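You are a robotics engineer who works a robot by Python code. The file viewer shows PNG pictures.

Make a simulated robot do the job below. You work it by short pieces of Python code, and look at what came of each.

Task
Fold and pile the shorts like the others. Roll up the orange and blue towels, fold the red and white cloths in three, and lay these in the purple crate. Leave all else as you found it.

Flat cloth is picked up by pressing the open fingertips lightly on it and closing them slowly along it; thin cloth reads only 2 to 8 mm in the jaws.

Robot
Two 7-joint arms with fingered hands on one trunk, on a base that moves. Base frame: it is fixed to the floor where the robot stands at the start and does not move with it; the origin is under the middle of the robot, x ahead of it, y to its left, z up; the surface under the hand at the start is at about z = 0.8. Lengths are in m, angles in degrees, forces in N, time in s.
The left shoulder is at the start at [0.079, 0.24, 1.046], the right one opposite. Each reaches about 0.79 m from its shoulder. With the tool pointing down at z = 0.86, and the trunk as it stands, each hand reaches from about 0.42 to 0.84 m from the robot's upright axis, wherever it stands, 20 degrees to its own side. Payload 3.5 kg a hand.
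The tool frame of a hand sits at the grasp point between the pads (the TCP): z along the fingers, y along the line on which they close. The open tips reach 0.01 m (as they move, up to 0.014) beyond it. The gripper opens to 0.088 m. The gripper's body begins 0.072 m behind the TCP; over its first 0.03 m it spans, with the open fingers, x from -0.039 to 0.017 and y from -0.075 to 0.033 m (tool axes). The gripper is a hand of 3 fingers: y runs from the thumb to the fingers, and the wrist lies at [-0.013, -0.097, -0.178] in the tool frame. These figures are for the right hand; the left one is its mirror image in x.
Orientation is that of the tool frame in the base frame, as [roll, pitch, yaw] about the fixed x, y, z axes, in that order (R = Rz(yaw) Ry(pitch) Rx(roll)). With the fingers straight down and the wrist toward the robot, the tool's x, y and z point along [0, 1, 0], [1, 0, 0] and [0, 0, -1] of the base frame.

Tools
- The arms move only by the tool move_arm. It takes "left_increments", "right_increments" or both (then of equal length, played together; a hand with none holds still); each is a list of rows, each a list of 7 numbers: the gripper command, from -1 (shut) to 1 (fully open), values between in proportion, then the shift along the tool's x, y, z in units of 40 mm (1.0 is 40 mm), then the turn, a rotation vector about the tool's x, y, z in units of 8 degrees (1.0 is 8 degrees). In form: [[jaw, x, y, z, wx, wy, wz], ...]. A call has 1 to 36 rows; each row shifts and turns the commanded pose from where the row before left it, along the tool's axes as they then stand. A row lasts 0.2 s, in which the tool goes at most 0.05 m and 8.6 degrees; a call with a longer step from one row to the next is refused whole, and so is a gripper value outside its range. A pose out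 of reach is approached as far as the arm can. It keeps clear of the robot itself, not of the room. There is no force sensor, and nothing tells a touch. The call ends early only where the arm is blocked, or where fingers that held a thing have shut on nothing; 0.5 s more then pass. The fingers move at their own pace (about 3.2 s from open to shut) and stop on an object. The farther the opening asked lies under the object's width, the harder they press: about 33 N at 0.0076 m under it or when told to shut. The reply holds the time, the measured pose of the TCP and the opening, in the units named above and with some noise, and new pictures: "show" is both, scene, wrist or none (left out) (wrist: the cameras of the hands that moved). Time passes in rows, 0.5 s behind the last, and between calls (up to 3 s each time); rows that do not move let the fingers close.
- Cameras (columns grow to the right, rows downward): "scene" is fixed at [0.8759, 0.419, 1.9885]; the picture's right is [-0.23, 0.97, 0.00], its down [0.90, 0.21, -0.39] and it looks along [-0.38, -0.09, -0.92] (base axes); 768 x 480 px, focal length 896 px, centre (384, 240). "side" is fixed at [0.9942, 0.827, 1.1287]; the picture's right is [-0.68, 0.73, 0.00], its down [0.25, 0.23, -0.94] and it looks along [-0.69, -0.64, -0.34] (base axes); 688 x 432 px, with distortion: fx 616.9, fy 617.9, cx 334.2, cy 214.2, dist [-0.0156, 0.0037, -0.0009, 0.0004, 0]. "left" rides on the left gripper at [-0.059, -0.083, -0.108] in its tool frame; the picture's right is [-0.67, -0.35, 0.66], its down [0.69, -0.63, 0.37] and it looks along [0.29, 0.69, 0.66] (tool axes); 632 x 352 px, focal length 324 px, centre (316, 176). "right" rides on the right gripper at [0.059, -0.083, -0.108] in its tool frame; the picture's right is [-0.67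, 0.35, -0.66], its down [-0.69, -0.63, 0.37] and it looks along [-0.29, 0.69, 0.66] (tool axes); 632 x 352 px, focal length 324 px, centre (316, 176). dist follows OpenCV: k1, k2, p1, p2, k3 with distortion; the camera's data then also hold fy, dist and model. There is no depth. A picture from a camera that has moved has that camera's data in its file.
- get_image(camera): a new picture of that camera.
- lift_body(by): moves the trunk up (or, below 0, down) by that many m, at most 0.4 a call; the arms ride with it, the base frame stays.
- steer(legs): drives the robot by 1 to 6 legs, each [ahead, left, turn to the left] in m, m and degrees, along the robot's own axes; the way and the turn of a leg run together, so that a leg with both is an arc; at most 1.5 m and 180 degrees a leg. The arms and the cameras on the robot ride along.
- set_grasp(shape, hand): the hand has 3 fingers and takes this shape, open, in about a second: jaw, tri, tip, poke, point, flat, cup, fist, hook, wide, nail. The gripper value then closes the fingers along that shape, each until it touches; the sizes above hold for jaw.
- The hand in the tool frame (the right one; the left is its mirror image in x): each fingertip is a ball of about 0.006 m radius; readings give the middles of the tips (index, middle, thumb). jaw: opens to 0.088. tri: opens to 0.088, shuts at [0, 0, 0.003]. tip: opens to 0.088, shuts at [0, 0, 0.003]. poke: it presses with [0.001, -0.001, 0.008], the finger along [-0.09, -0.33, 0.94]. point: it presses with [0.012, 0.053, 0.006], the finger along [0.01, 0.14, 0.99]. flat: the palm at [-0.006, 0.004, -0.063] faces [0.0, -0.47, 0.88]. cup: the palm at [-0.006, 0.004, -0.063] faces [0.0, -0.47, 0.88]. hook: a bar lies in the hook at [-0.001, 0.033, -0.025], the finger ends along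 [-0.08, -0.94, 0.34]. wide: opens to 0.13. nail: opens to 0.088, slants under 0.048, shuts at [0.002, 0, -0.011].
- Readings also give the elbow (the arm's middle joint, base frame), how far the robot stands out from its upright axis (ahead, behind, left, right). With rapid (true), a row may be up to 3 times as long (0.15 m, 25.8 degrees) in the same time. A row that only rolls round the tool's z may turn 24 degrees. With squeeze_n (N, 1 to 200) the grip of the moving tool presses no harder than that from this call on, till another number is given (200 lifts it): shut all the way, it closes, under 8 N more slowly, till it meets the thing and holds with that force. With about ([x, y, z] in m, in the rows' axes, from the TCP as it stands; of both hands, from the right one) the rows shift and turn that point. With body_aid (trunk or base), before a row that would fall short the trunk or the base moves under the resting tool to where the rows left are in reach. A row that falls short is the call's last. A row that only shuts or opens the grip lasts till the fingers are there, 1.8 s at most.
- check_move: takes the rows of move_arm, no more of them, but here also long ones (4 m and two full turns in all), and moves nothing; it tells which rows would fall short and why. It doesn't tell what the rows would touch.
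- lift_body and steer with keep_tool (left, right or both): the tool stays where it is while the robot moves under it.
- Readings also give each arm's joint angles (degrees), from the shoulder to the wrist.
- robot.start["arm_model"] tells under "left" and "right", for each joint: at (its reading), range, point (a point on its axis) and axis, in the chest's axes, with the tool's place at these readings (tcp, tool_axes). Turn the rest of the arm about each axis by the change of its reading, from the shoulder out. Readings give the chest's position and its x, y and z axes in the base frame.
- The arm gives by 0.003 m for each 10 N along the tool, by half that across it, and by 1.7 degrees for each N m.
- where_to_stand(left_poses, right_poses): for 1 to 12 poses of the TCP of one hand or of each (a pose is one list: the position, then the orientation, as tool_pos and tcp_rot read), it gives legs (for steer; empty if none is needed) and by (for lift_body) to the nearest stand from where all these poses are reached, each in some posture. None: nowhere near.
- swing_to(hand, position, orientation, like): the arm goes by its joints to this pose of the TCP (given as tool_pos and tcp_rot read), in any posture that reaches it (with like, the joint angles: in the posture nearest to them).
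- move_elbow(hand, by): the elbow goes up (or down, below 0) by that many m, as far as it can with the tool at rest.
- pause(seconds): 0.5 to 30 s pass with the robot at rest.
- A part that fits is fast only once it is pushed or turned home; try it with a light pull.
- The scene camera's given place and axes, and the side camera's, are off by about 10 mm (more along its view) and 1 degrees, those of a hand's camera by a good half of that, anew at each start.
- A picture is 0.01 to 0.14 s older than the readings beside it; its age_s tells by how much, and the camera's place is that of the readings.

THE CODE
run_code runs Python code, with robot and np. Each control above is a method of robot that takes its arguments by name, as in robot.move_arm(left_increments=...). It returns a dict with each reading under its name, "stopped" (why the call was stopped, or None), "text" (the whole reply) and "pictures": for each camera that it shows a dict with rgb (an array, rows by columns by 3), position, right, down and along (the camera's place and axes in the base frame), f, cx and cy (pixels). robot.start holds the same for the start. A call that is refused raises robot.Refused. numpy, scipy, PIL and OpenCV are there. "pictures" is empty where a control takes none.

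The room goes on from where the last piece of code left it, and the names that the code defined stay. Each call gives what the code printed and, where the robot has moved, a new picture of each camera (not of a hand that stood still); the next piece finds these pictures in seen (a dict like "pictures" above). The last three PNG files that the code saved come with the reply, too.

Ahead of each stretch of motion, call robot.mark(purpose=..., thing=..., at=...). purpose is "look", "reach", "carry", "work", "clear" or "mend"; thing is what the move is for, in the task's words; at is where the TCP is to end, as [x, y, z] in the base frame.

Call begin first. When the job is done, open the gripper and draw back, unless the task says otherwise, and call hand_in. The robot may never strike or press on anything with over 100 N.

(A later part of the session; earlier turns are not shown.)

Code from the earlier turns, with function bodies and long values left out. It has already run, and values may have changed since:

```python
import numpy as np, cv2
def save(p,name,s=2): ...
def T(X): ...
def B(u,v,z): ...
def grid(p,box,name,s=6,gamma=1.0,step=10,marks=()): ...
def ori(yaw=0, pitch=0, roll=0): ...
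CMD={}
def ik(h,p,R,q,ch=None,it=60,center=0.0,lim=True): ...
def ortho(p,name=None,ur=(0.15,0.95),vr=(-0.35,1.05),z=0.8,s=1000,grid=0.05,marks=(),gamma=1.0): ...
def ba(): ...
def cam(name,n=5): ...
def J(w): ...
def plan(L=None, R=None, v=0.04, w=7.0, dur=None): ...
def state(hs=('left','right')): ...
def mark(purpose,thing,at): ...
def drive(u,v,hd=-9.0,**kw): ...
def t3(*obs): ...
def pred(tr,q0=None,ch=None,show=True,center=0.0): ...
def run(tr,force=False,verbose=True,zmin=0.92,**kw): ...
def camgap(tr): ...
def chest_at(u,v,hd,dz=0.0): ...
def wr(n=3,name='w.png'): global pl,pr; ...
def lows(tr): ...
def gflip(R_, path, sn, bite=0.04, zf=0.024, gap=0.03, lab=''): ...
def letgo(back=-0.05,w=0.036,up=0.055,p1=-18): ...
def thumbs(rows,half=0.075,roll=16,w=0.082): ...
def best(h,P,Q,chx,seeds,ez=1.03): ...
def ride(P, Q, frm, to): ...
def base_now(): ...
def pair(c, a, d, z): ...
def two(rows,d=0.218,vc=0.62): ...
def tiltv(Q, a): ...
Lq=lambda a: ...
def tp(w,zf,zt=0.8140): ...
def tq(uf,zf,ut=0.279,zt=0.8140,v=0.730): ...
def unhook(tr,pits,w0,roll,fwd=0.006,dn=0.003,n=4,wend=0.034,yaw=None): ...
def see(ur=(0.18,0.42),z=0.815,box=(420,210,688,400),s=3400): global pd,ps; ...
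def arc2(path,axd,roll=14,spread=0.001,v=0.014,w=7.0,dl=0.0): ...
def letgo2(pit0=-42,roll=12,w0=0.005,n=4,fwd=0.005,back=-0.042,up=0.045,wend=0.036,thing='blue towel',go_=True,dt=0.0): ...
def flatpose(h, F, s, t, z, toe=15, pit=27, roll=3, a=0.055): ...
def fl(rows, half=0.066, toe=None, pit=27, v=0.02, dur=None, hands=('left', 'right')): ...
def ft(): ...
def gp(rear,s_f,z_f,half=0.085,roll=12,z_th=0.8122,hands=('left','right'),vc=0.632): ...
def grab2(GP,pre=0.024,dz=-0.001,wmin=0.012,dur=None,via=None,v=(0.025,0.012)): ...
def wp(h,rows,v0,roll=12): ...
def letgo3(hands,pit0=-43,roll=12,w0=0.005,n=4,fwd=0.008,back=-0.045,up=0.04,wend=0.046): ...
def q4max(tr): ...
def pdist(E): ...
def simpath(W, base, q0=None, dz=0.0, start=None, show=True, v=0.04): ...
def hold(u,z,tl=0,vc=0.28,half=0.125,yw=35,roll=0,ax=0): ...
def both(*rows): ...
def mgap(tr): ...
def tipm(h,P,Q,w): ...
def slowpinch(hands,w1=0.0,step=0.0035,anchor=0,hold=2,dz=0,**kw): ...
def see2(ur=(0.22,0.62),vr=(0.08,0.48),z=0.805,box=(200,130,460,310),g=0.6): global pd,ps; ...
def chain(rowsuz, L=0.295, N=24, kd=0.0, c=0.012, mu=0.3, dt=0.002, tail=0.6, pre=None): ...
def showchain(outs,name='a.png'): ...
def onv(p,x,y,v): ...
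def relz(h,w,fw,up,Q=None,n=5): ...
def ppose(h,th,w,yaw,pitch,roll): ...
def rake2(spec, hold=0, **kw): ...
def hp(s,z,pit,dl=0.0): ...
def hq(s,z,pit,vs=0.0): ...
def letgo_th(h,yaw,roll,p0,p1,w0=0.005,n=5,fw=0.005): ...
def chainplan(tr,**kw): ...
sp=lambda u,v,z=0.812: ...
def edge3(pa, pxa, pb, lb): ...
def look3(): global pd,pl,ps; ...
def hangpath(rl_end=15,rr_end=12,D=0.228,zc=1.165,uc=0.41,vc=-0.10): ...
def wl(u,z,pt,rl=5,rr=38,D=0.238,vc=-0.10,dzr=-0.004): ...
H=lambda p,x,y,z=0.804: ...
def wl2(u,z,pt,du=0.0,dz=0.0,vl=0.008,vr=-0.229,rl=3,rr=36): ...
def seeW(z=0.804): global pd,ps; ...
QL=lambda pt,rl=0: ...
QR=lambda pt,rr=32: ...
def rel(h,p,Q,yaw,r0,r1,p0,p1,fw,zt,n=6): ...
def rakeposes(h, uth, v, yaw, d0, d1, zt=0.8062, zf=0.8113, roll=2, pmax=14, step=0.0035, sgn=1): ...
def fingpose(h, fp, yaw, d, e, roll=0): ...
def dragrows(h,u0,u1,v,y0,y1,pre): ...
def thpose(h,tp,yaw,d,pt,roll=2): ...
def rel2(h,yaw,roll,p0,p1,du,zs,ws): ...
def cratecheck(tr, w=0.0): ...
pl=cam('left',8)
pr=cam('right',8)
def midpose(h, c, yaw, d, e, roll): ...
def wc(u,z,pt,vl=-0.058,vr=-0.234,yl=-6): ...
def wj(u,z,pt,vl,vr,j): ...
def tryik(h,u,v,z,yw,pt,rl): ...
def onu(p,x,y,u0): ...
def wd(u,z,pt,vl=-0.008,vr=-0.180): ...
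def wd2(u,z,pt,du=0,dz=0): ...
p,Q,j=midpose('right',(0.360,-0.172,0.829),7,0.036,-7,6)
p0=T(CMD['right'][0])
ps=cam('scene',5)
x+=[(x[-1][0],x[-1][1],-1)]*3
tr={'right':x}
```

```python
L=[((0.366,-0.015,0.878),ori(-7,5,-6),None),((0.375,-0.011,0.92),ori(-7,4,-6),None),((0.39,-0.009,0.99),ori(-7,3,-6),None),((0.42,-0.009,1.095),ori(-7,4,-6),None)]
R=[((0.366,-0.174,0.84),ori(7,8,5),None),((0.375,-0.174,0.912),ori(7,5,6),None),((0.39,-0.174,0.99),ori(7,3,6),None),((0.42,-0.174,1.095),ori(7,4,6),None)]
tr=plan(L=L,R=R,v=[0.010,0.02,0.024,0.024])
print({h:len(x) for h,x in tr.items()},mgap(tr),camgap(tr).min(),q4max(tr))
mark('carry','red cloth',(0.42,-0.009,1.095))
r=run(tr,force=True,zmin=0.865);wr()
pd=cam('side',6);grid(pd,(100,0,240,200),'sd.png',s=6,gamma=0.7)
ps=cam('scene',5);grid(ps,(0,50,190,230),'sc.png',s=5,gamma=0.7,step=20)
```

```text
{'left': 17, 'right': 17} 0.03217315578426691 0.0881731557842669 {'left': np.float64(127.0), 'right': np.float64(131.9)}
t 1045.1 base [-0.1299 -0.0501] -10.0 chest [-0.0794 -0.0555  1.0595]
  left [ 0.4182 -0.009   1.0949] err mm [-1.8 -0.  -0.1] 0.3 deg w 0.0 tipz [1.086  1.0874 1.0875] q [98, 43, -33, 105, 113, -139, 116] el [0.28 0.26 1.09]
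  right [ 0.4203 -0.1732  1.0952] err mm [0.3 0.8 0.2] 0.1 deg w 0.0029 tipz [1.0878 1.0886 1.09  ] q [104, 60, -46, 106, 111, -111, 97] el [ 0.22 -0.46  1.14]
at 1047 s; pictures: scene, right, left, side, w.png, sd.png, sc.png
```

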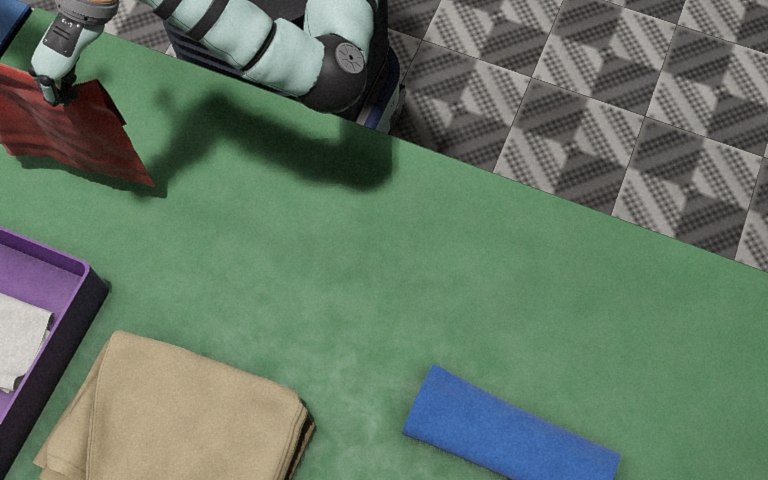

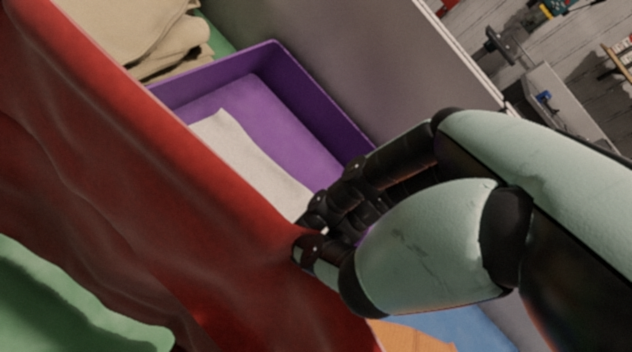

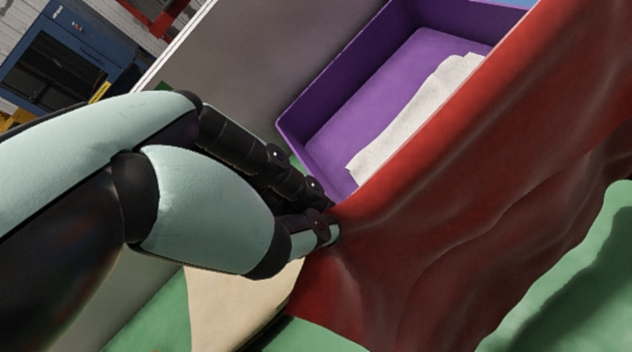

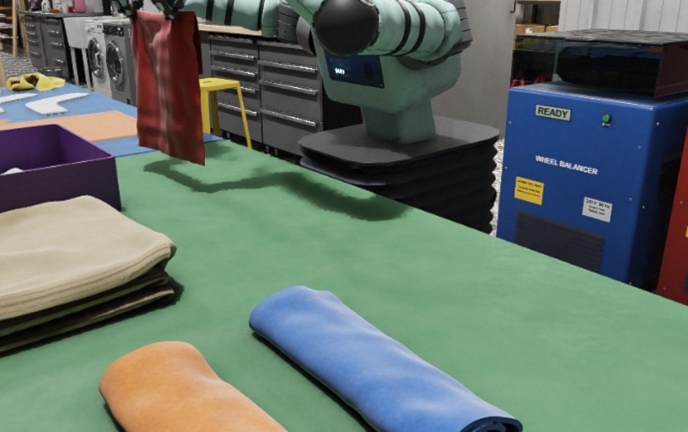

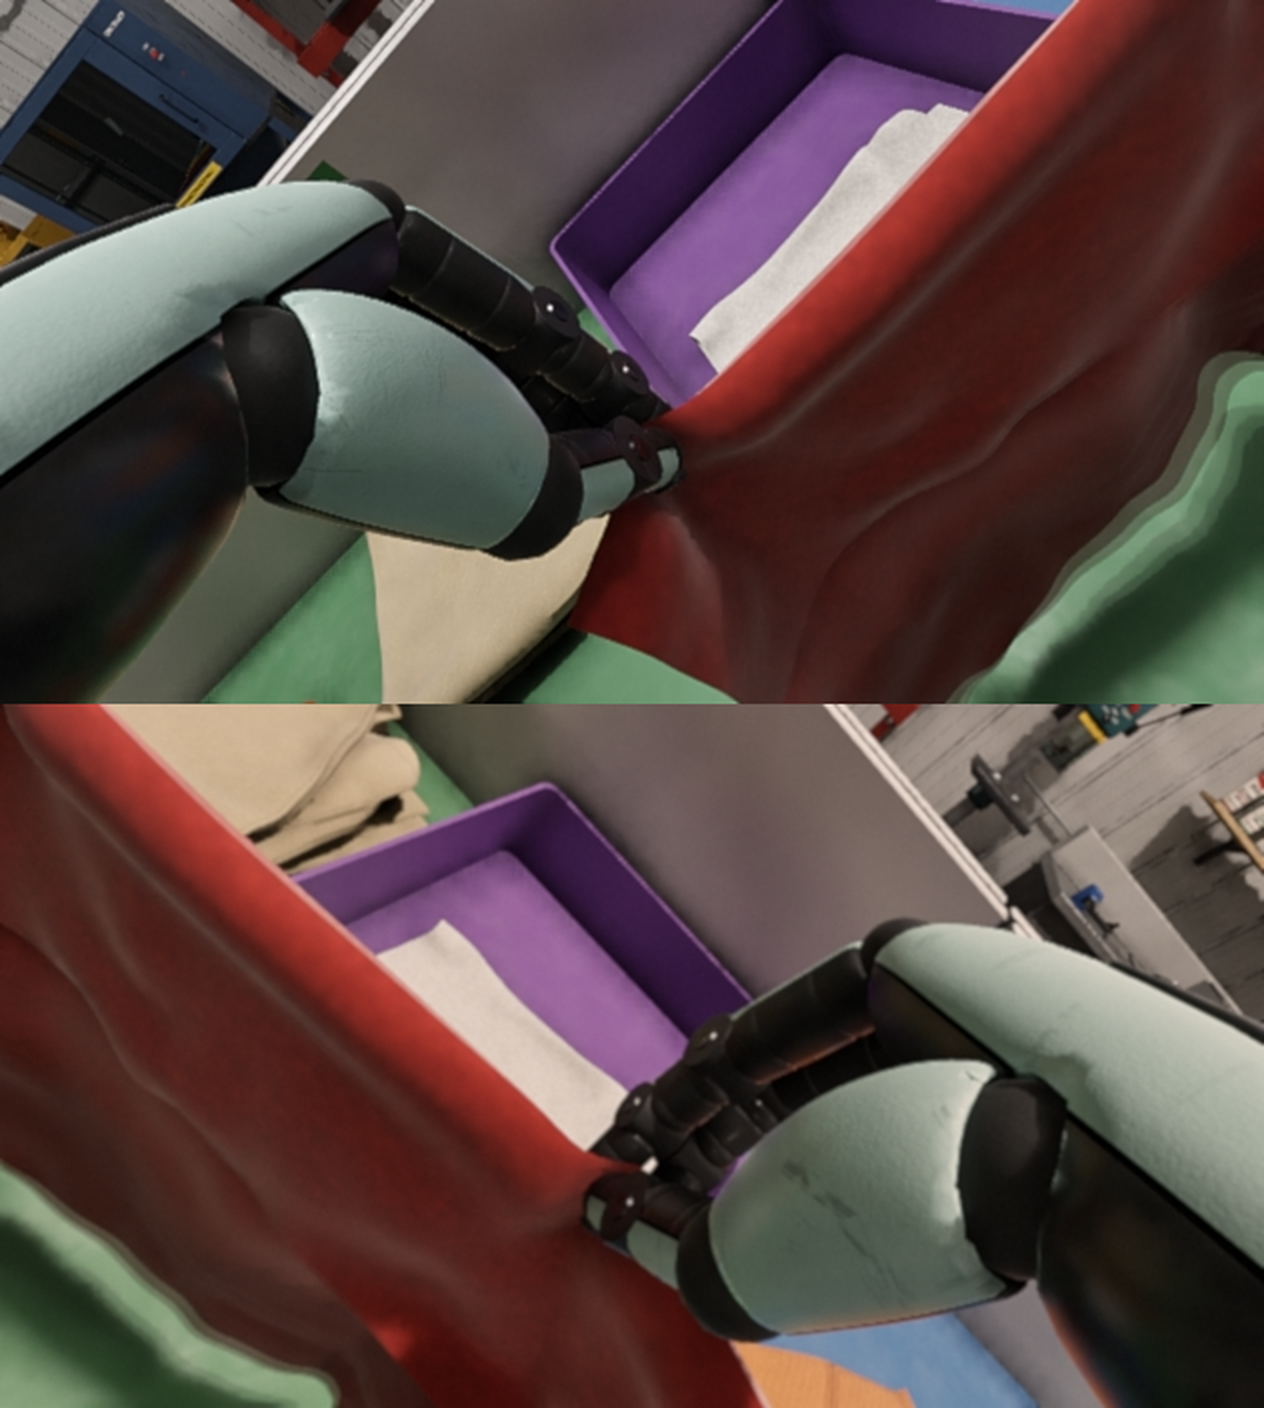

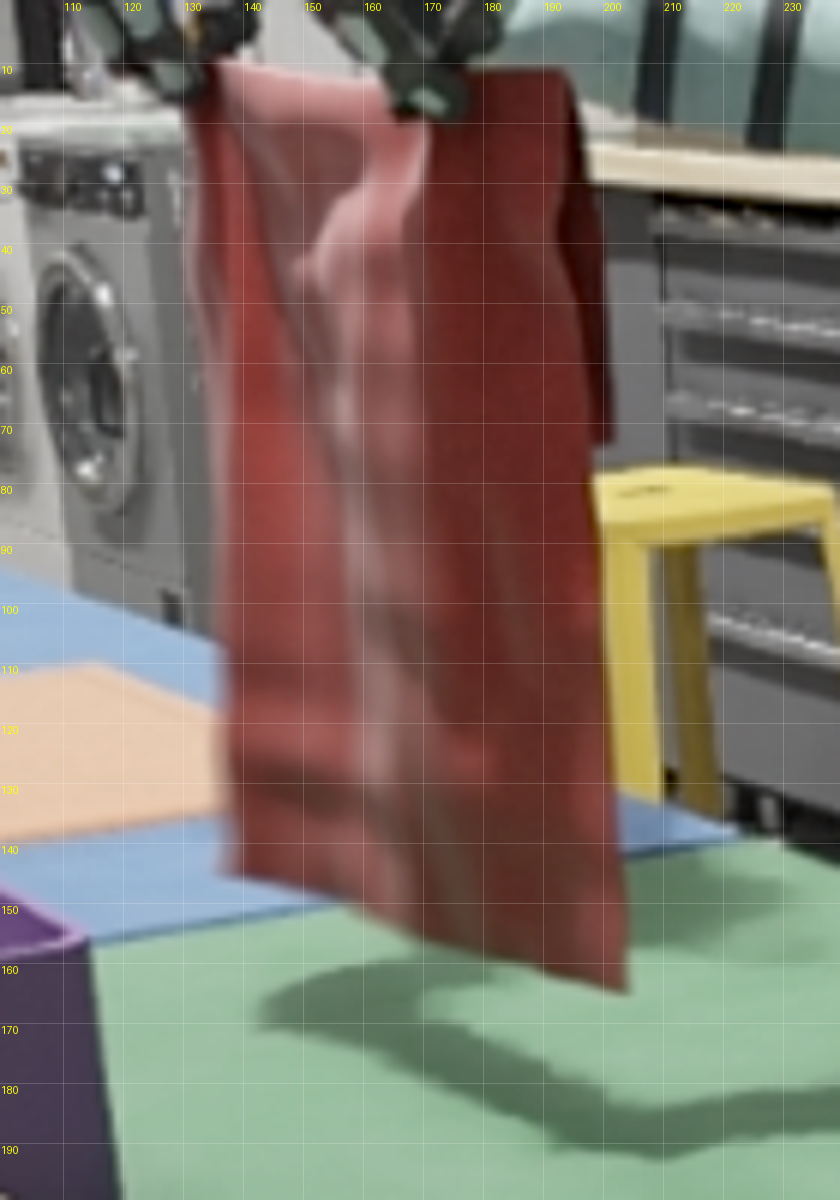

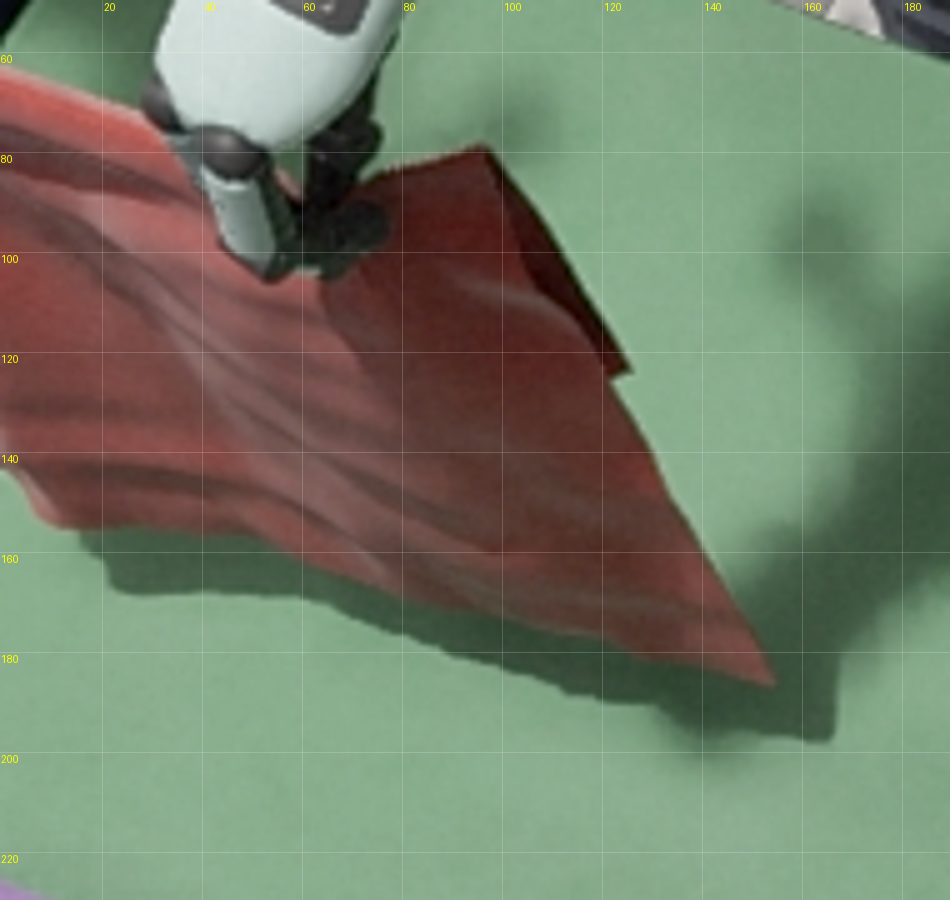

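```python
print('flap left',t3((pd,202,73),(ps,126.5,124)))
print('top left',t3((pd,193.5,11),(ps,96.5,79)))
print('bottom left',t3((pd,204.5,165),(ps,154.5,187)))
print('bottom right',t3((pd,136.5,145),(ps,10,154.5)))
wr(1)
print('flap edge',t3((pl,422,272),(pr,30,140)) if False else '')
grid(pl,(330,100,632,352),'b.png',s=3.8,gamma=0.45,step=20)
grid(pr,(0,100,400,352),'a.png',s=3,gamma=0.45,step=20)
```

```text
[0.3936 0.0282 1.0046] [[-0.1, 0.0], [0.1, -0.1]]
flap left [0.3936 0.0282 1.0046]
[0.3939 0.0177 1.101 ] [[0.2, -0.0], [-0.3, 0.2]]
top left [0.3939 0.0177 1.101 ]
[0.4058 0.0338 0.8525] [[-0.3, 0.1], [0.2, -0.2]]
bottom left [0.4058 0.0338 0.8525]
[ 0.4375 -0.182   0.8532] [[0.4, -0.1], [-0.4, 0.4]]
bottom right [ 0.4375 -0.182   0.8532]
flap edge
at 1047 s; pictures: w.png, b.png, a.png
```

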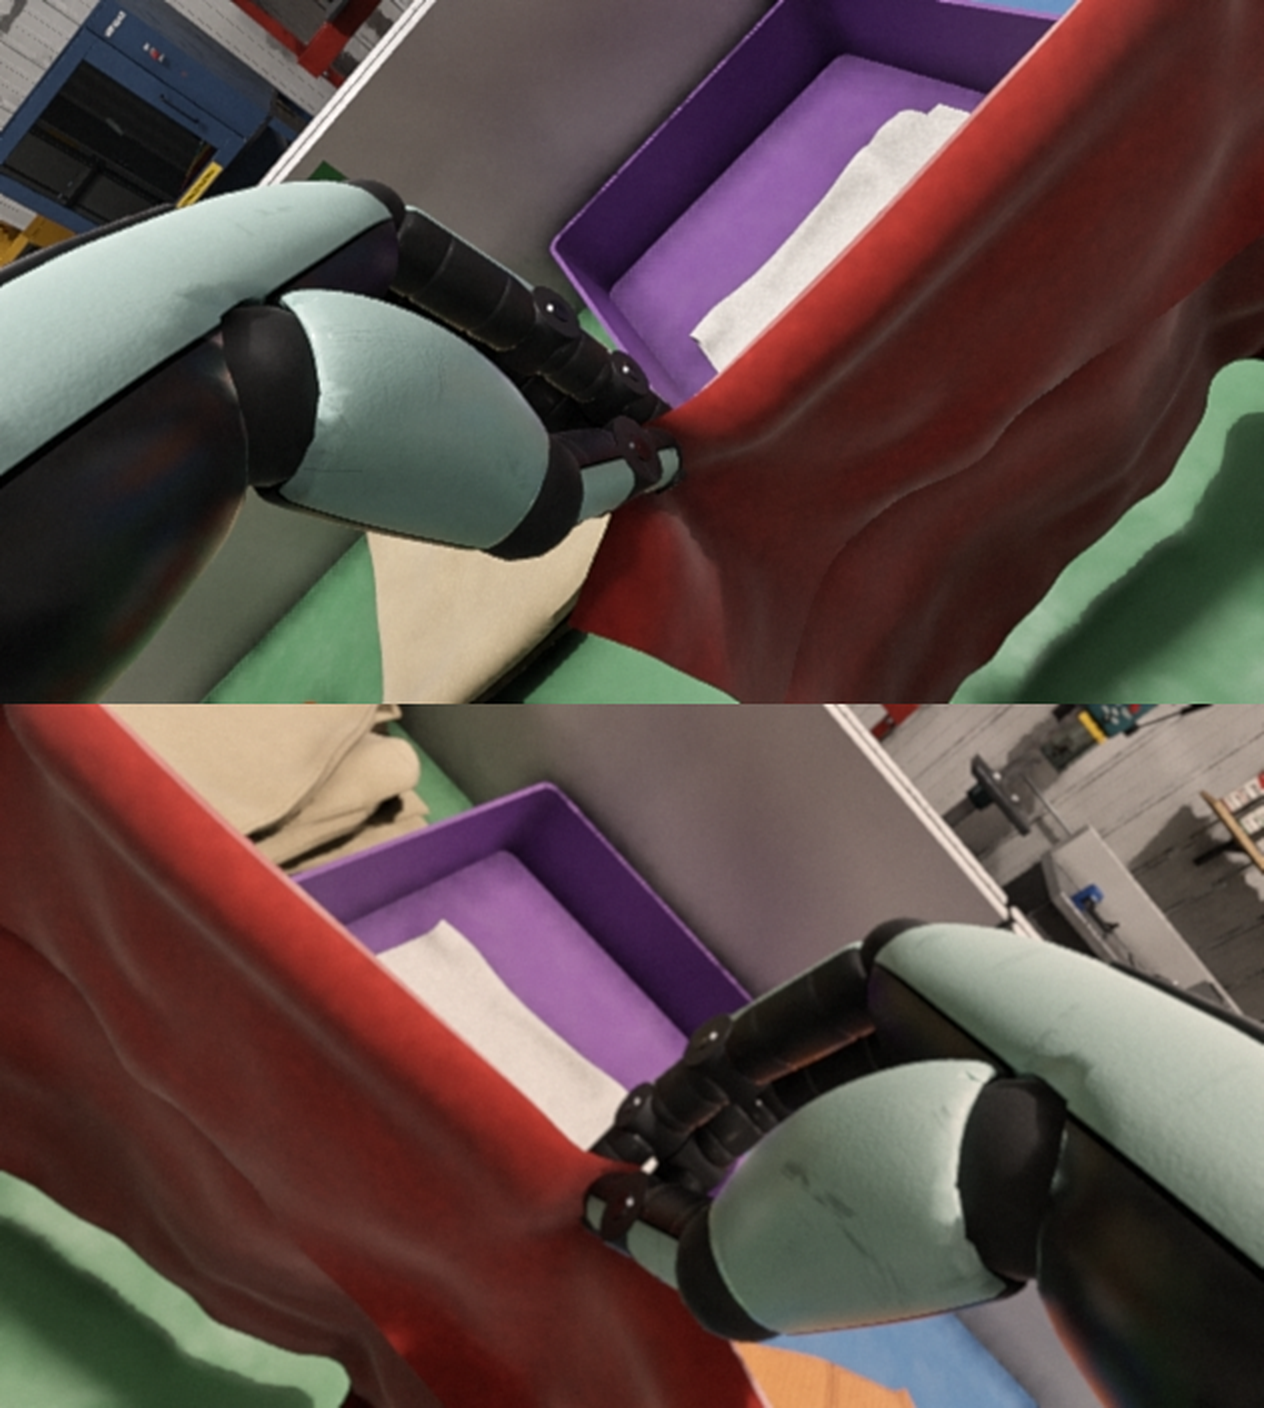

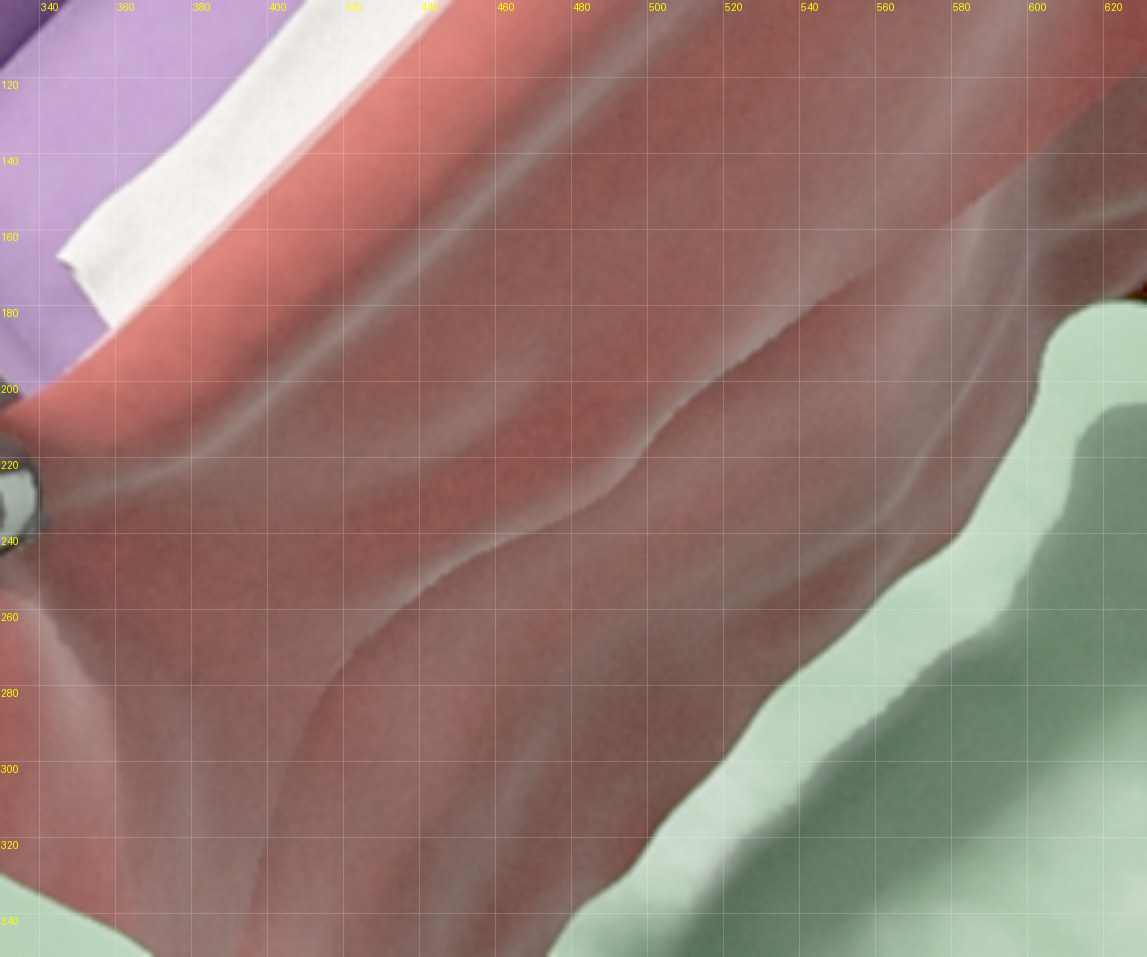

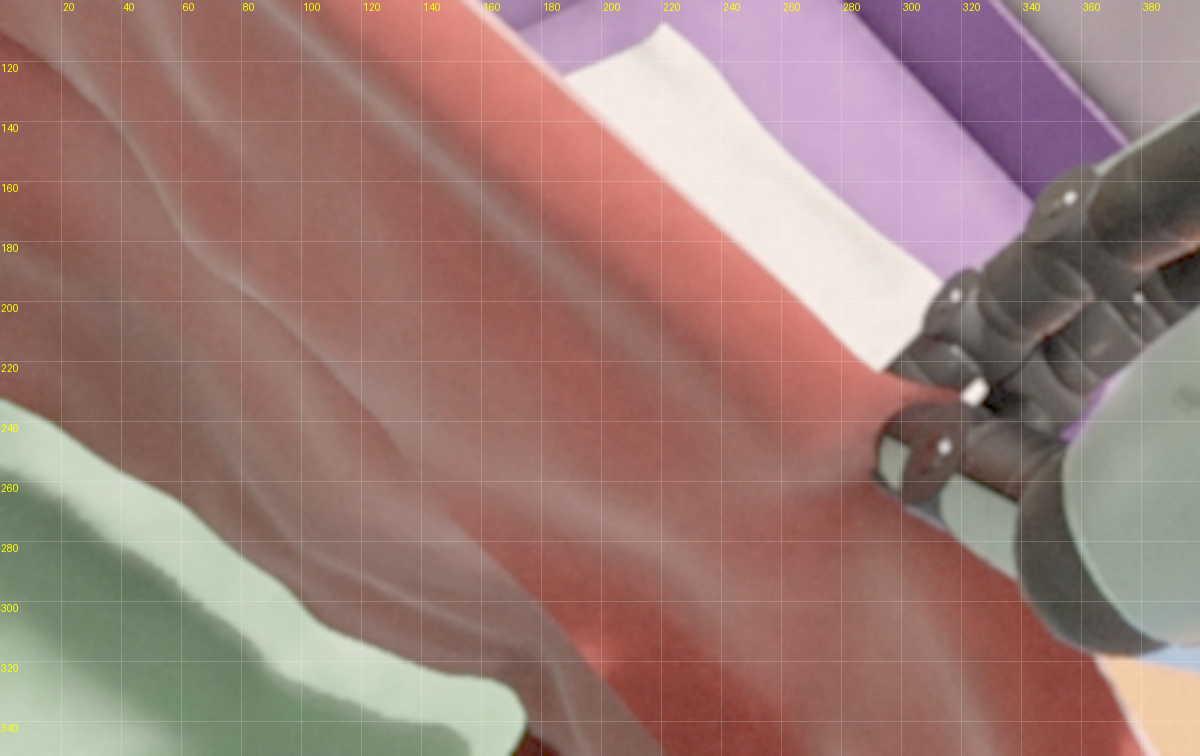

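```python
import inspect
state()
```

```text
t 1045.1 base [-0.1299 -0.0501] -10.0 chest [-0.0794 -0.0555  1.0595]
  left [ 0.4182 -0.009   1.0949] err mm [-1.8 -0.  -0.1] 0.3 deg w 0.0 tipz [1.086  1.0874 1.0875] q [98, 43, -33, 105, 113, -139, 116] el [0.28 0.26 1.09]
  right [ 0.4203 -0.1732  1.0952] err mm [0.3 0.8 0.2] 0.1 deg w 0.0029 tipz [1.0878 1.0886 1.09  ] q [104, 60, -46, 106, 111, -111, 97] el [ 0.22 -0.46  1.14]
at 1047 s; pictures: none, as the robot has not moved
```

```python
ps=cam('scene',4);pd=cam('side',5);save(ps['rgb'],'a.png');save(pd['rgb'],'b.png');wr()
```

```text
at 1047 s; pictures: a.png, b.png, w.png
```

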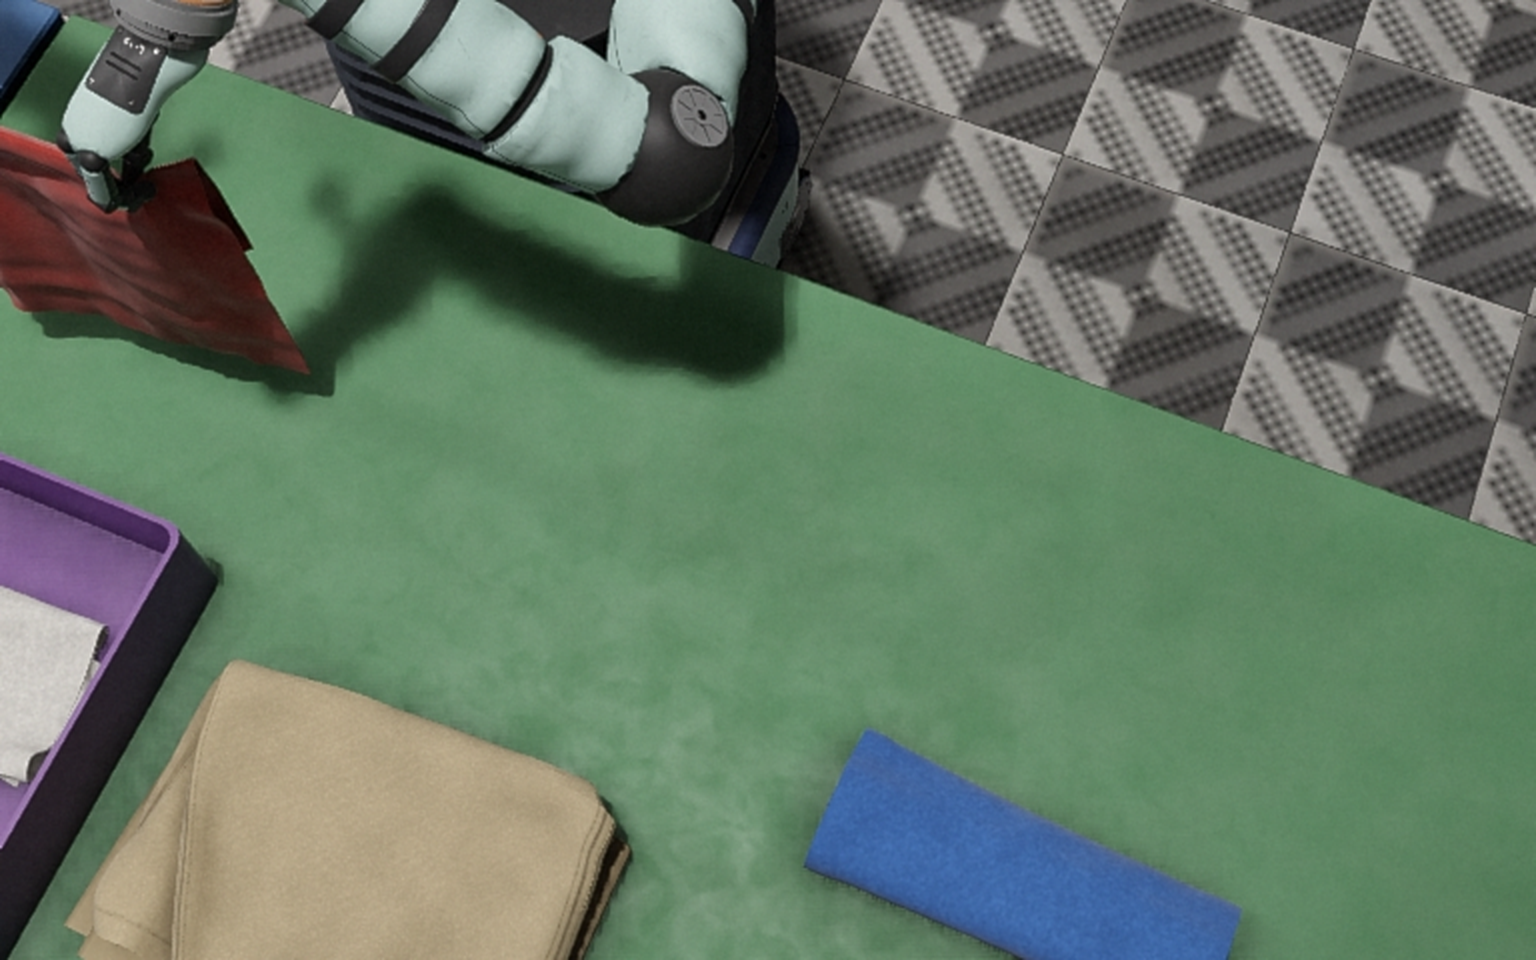

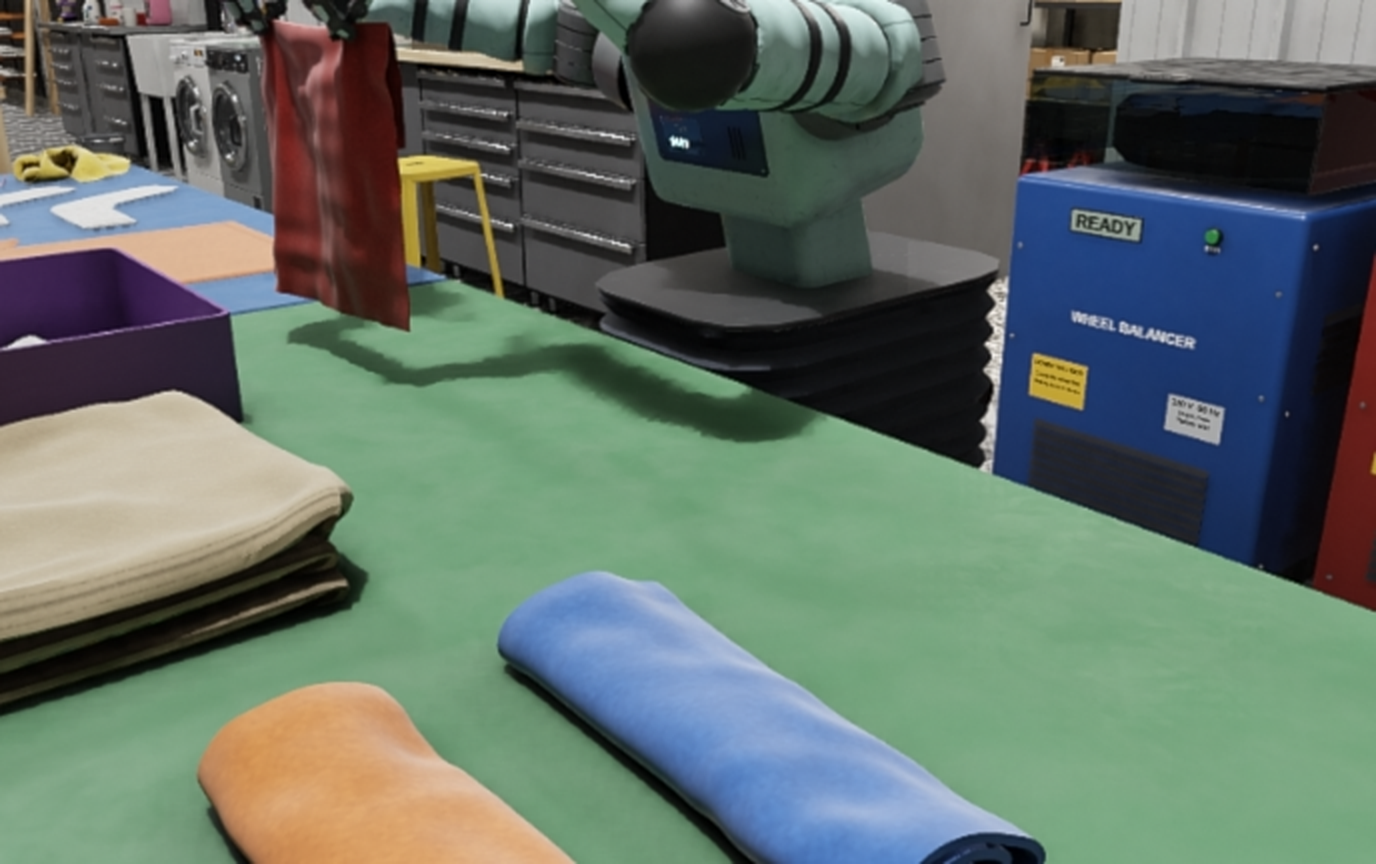

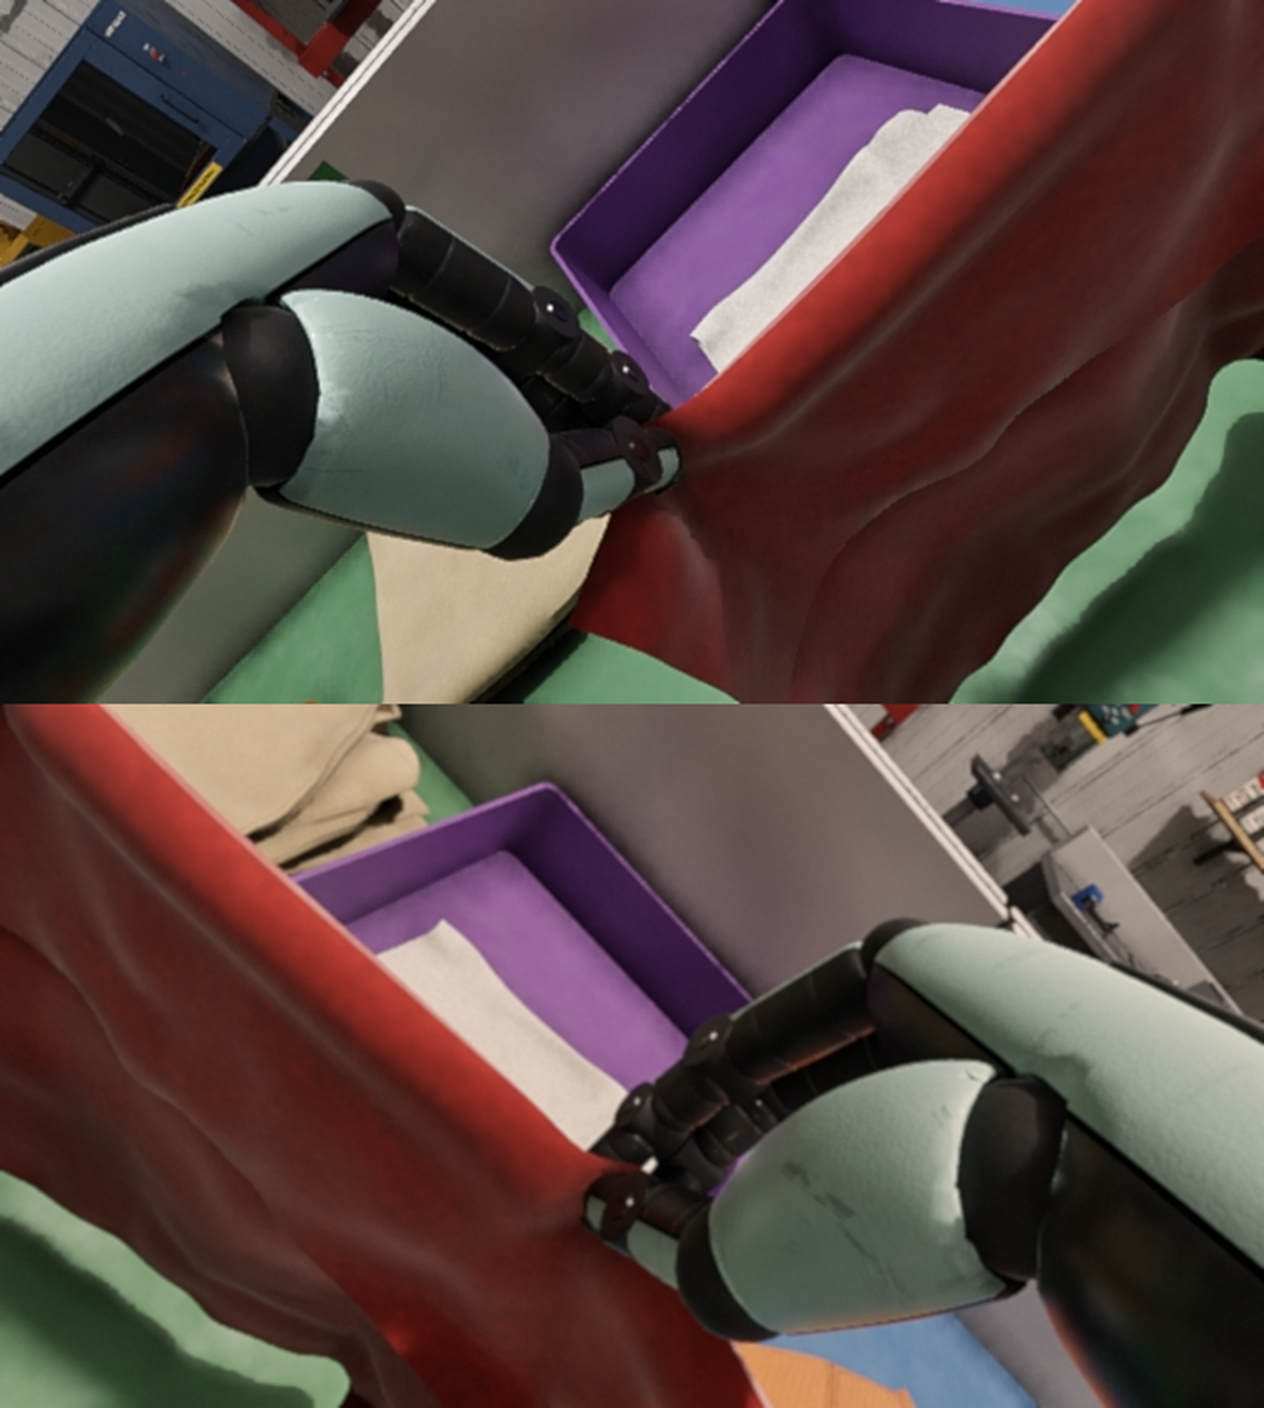

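```python
print([ (j['range']) for j in robot.start['arm_model']['left']['joints']] if 'joints' in robot.start['arm_model']['left'] else robot.start['arm_model']['left'])
tr=plan(L=[((0.425,-0.058,1.150),ori(-6,10,-6),None)],R=[((0.425,-0.223,1.150),ori(6,10,6),None)],v=0.02)
print(len(tr['left']));q=pred(tr);print(mgap(tr),camgap(tr).min())
ch=chest_at(-0.005,-0.05,-10.8,0)
for (u,z,pt) in [(0.55,1.15,10),(0.60,1.145,14),(0.615,1.09,14),(0.64,1.05,14),(0.68,1.01,16),(0.72,0.97,18),(0.72,0.915,14),(0.68,0.90,8),(0.63,0.84,1)]:
    o=[]
    for h,v,yw,ro in (('left',-0.066,-6,-6),('right',-0.231,6,6)):
        q[h],e,el,m=ik(h,B(u,v,z),ori(yw,pt,ro),q[h],ch,it=60);o.append((q[h].round().astype(int).tolist(),round(e,4),T(el).round(2)))
    print(u,z,pt,o)
```

```text
{'at': [-31.0, 79.38, 85.31, 131.62, 132.81, -108.24, 62.29], 'range': [[-66.0, 170.0], [-23.0, 147.0], [-147.0, 147.0], [2.0, 144.0], [-164.0, 164.0], [-164.0, 164.0], [-172.0, 172.0]], 'point': [[0.0369, 0.1712, 0.0009], [0.0266, 0.2377, 0.0037], [0.0048, 0.3247, -0.0071], [-0.0308, 0.5345, -0.0086], [0.0243, 0.5171, 0.068], [0.1312, 0.4265, 0.2027], [0.1749, 0.4266, 0.1694]], 'axis': [[0.0012, -0.9548, -0.2971], [0.8584, 0.1534, -0.4894], [0.2404, -0.9633, 0.1197], [0.8186, 0.1349, -0.5584], [-0.5497, 0.4662, -0.6932], [-0.8626, -0.4016, -0.3077], [-0.7951, -0.0024, 0.6065]], 'slides': [False, False, False, False, False, False, False], 'tcp': [0.2725, 0.4143, 0.0576], 'tool_axes': [[-0.0001, 1.0, 0.0038], [0.9629, -0.0009, 0.27], [0.27, 0.0037, -0.9629]]}
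6
 pred left q [107, 35, -35, 96, 107, -140, 116] el end [0.28 0.21 1.12] min z 1.09 v 0.21..0.25 err 0.0003
 pred right q [104, 66, -41, 104, 111, -111, 90] el end [ 0.2  -0.48  1.15] min z 1.13 v -0.48..-0.46 err 0.0002
0.032357616990055196 0.08835761699005519
0.55 1.15 10 [([107, 35, -35, 96, 107, -140, 117], np.float64(0.0), array([0.41, 0.2 , 1.12])), ([104, 66, -40, 103, 111, -111, 88], np.float64(0.0001), array([ 0.32, -0.49,  1.14]))]
0.6 1.145 14 [([102, 28, -28, 89, 88, -134, 101], np.float64(0.0002), array([0.42, 0.18, 1.09])), ([100, 60, -38, 96, 100, -105, 80], np.float64(0.0), array([ 0.34, -0.47,  1.12]))]
0.615 1.09 14 [([94, 27, -29, 92, 80, -128, 97], np.float64(0.0), array([0.42, 0.18, 1.05])), ([93, 59, -38, 99, 92, -99, 78], np.float64(0.0), array([ 0.34, -0.48,  1.09]))]
0.64 1.05 14 [([90, 26, -29, 90, 71, -118, 90], np.float64(0.0), array([0.41, 0.19, 1.02])), ([88, 56, -38, 96, 85, -93, 74], np.float64(0.0), array([ 0.34, -0.47,  1.06]))]
0.68 1.01 16 [([87, 25, -31, 83, 59, -104, 80], np.float64(0.0001), array([0.41, 0.19, 1.  ])), ([84, 51, -39, 90, 75, -84, 67], np.float64(0.0), array([ 0.35, -0.45,  1.03]))]
0.72 0.97 18 [([85, 24, -34, 74, 50, -88, 72], np.float64(0.0001), array([0.41, 0.18, 0.99])), ([81, 46, -39, 80, 67, -74, 59], np.float64(0.0001), array([ 0.36, -0.44,  1.01]))]
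0.72 0.915 14 [([82, 23, -36, 71, 49, -85, 71], np.float64(0.0), array([0.4 , 0.18, 0.97])), ([78, 44, -41, 77, 65, -71, 57], np.float64(0.0), array([ 0.36, -0.43,  0.99]))]
0.68 0.9 8 [([78, 23, -35, 79, 56, -96, 77], np.float64(0.0), array([0.4 , 0.19, 0.95])), ([76, 47, -41, 85, 71, -80, 64], np.float64(0.0), array([ 0.35, -0.45,  0.99]))]
0.63 0.84 1 [([71, 22, -36, 86, 59, -103, 83], np.float64(0.0001), array([0.38, 0.2 , 0.91])), ([69, 49, -44, 93, 73, -83, 70], np.float64(0.0001), array([ 0.33, -0.46,  0.96]))]
at 1047 s; pictures: none, as the robot has not moved
```

```python
mark('carry','red cloth',(0.61,-0.148,1.10))
r=run(tr,force=True)
drive(-0.005,-0.05,-10.8)
print(T(CMD['left'][0]),T(CMD['right'][0]))
tr=plan(**both(wc(0.595,1.143,12,-0.066,-0.231),wc(0.612,1.10,14,-0.066,-0.231)),v=0.012)
print(len(tr['left']),mgap(tr),camgap(tr).min());pred(tr)
r=run(tr,force=True);state()
ps=cam('scene',4);pd=cam('side',5);grid(ps,(0,120,220,480),'a.png',s=3.2,gamma=0.7,step=20);grid(pd,(0,0,230,260),'b.png',s=4.5,gamma=0.7,step=20);wr()
```

```text
t 1049.0 base [-0.1299 -0.0501] -10.0 chest [-0.0797 -0.056   1.0597]
  left [ 0.4233 -0.0586  1.1504] err mm [-1.7 -0.6  0.4] 0.2 deg w 0.0 tipz [1.1422 1.143  1.1428] q [108, 35, -35, 96, 108, -140, 117] el [0.28 0.21 1.13]
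  right [ 0.425  -0.2217  1.1503] err mm [0.  1.3 0.3] 0.1 deg w 0.0029 tipz [1.1436 1.1443 1.145 ] q [105, 66, -42, 104, 112, -111, 90] el [ 0.19 -0.48  1.15]
t 1050.9 base [-0.0057 -0.0542] -10.8 chest [ 0.0432 -0.0572  1.0597]
  left [ 0.5457 -0.0671  1.1506] err mm [0. 0. 0.] 0.0 deg w 0.0 tipz [1.1424 1.1432 1.143 ] q [108, 35, -35, 96, 108, -140, 117] el [0.41 0.2  1.13]
  right [ 0.545  -0.2302  1.1505] err mm [0. 0. 0.] 0.0 deg w 0.0029 tipz [1.1438 1.1444 1.1452] q [105, 66, -42, 105, 112, -111, 90] el [ 0.31 -0.48  1.15]
[ 0.5457 -0.0671  1.1506] [ 0.545  -0.2302  1.1505]
11 0.030263462308829894 0.08626346230882989
 pred left q [96, 29, -30, 92, 82, -127, 98] el end [0.42 0.19 1.06] min z 1.06 v 0.18..0.20 err 0.0002
 pred right q [95, 60, -39, 98, 93, -99, 78] el end [ 0.33 -0.47  1.1 ] min z 1.10 v -0.48..-0.47 err 0.0002
t 1053.6 base [-0.0059 -0.0542] -10.8 chest [ 0.0429 -0.0572  1.0605]
  left [ 0.6124 -0.0659  1.0992] err mm [ 0.4  0.1 -0.8] 0.4 deg w 0.0 tipz [1.0915 1.0918 1.0914] q [97, 29, -31, 92, 83, -127, 99] el [0.41 0.19 1.06]
  right [ 0.612  -0.2309  1.0998] err mm [-0.   0.1 -0.2] 0.4 deg w 0.0029 tipz [1.0935 1.0941 1.0945] q [95, 60, -40, 99, 94, -99, 78] el [ 0.33 -0.47  1.1 ]
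t 1053.6 base [-0.0059 -0.0542] -10.8 chest [ 0.0429 -0.0572  1.0605]
  left [ 0.6124 -0.0659  1.0992] err mm [ 0.4  0.1 -0.8] 0.4 deg w 0.0 tipz [1.0915 1.0918 1.0914] q [97, 29, -31, 92, 83, -127, 99] el [0.41 0.19 1.06]
  right [ 0.612  -0.2309  1.0998] err mm [-0.   0.1 -0.2] 0.4 deg w 0.0029 tipz [1.0935 1.0941 1.0945] q [95, 60, -40, 99, 94, -99, 78] el [ 0.33 -0.47  1.1 ]
at 1054 s; pictures: scene, right, left, side, a.png, b.png, w.png
```

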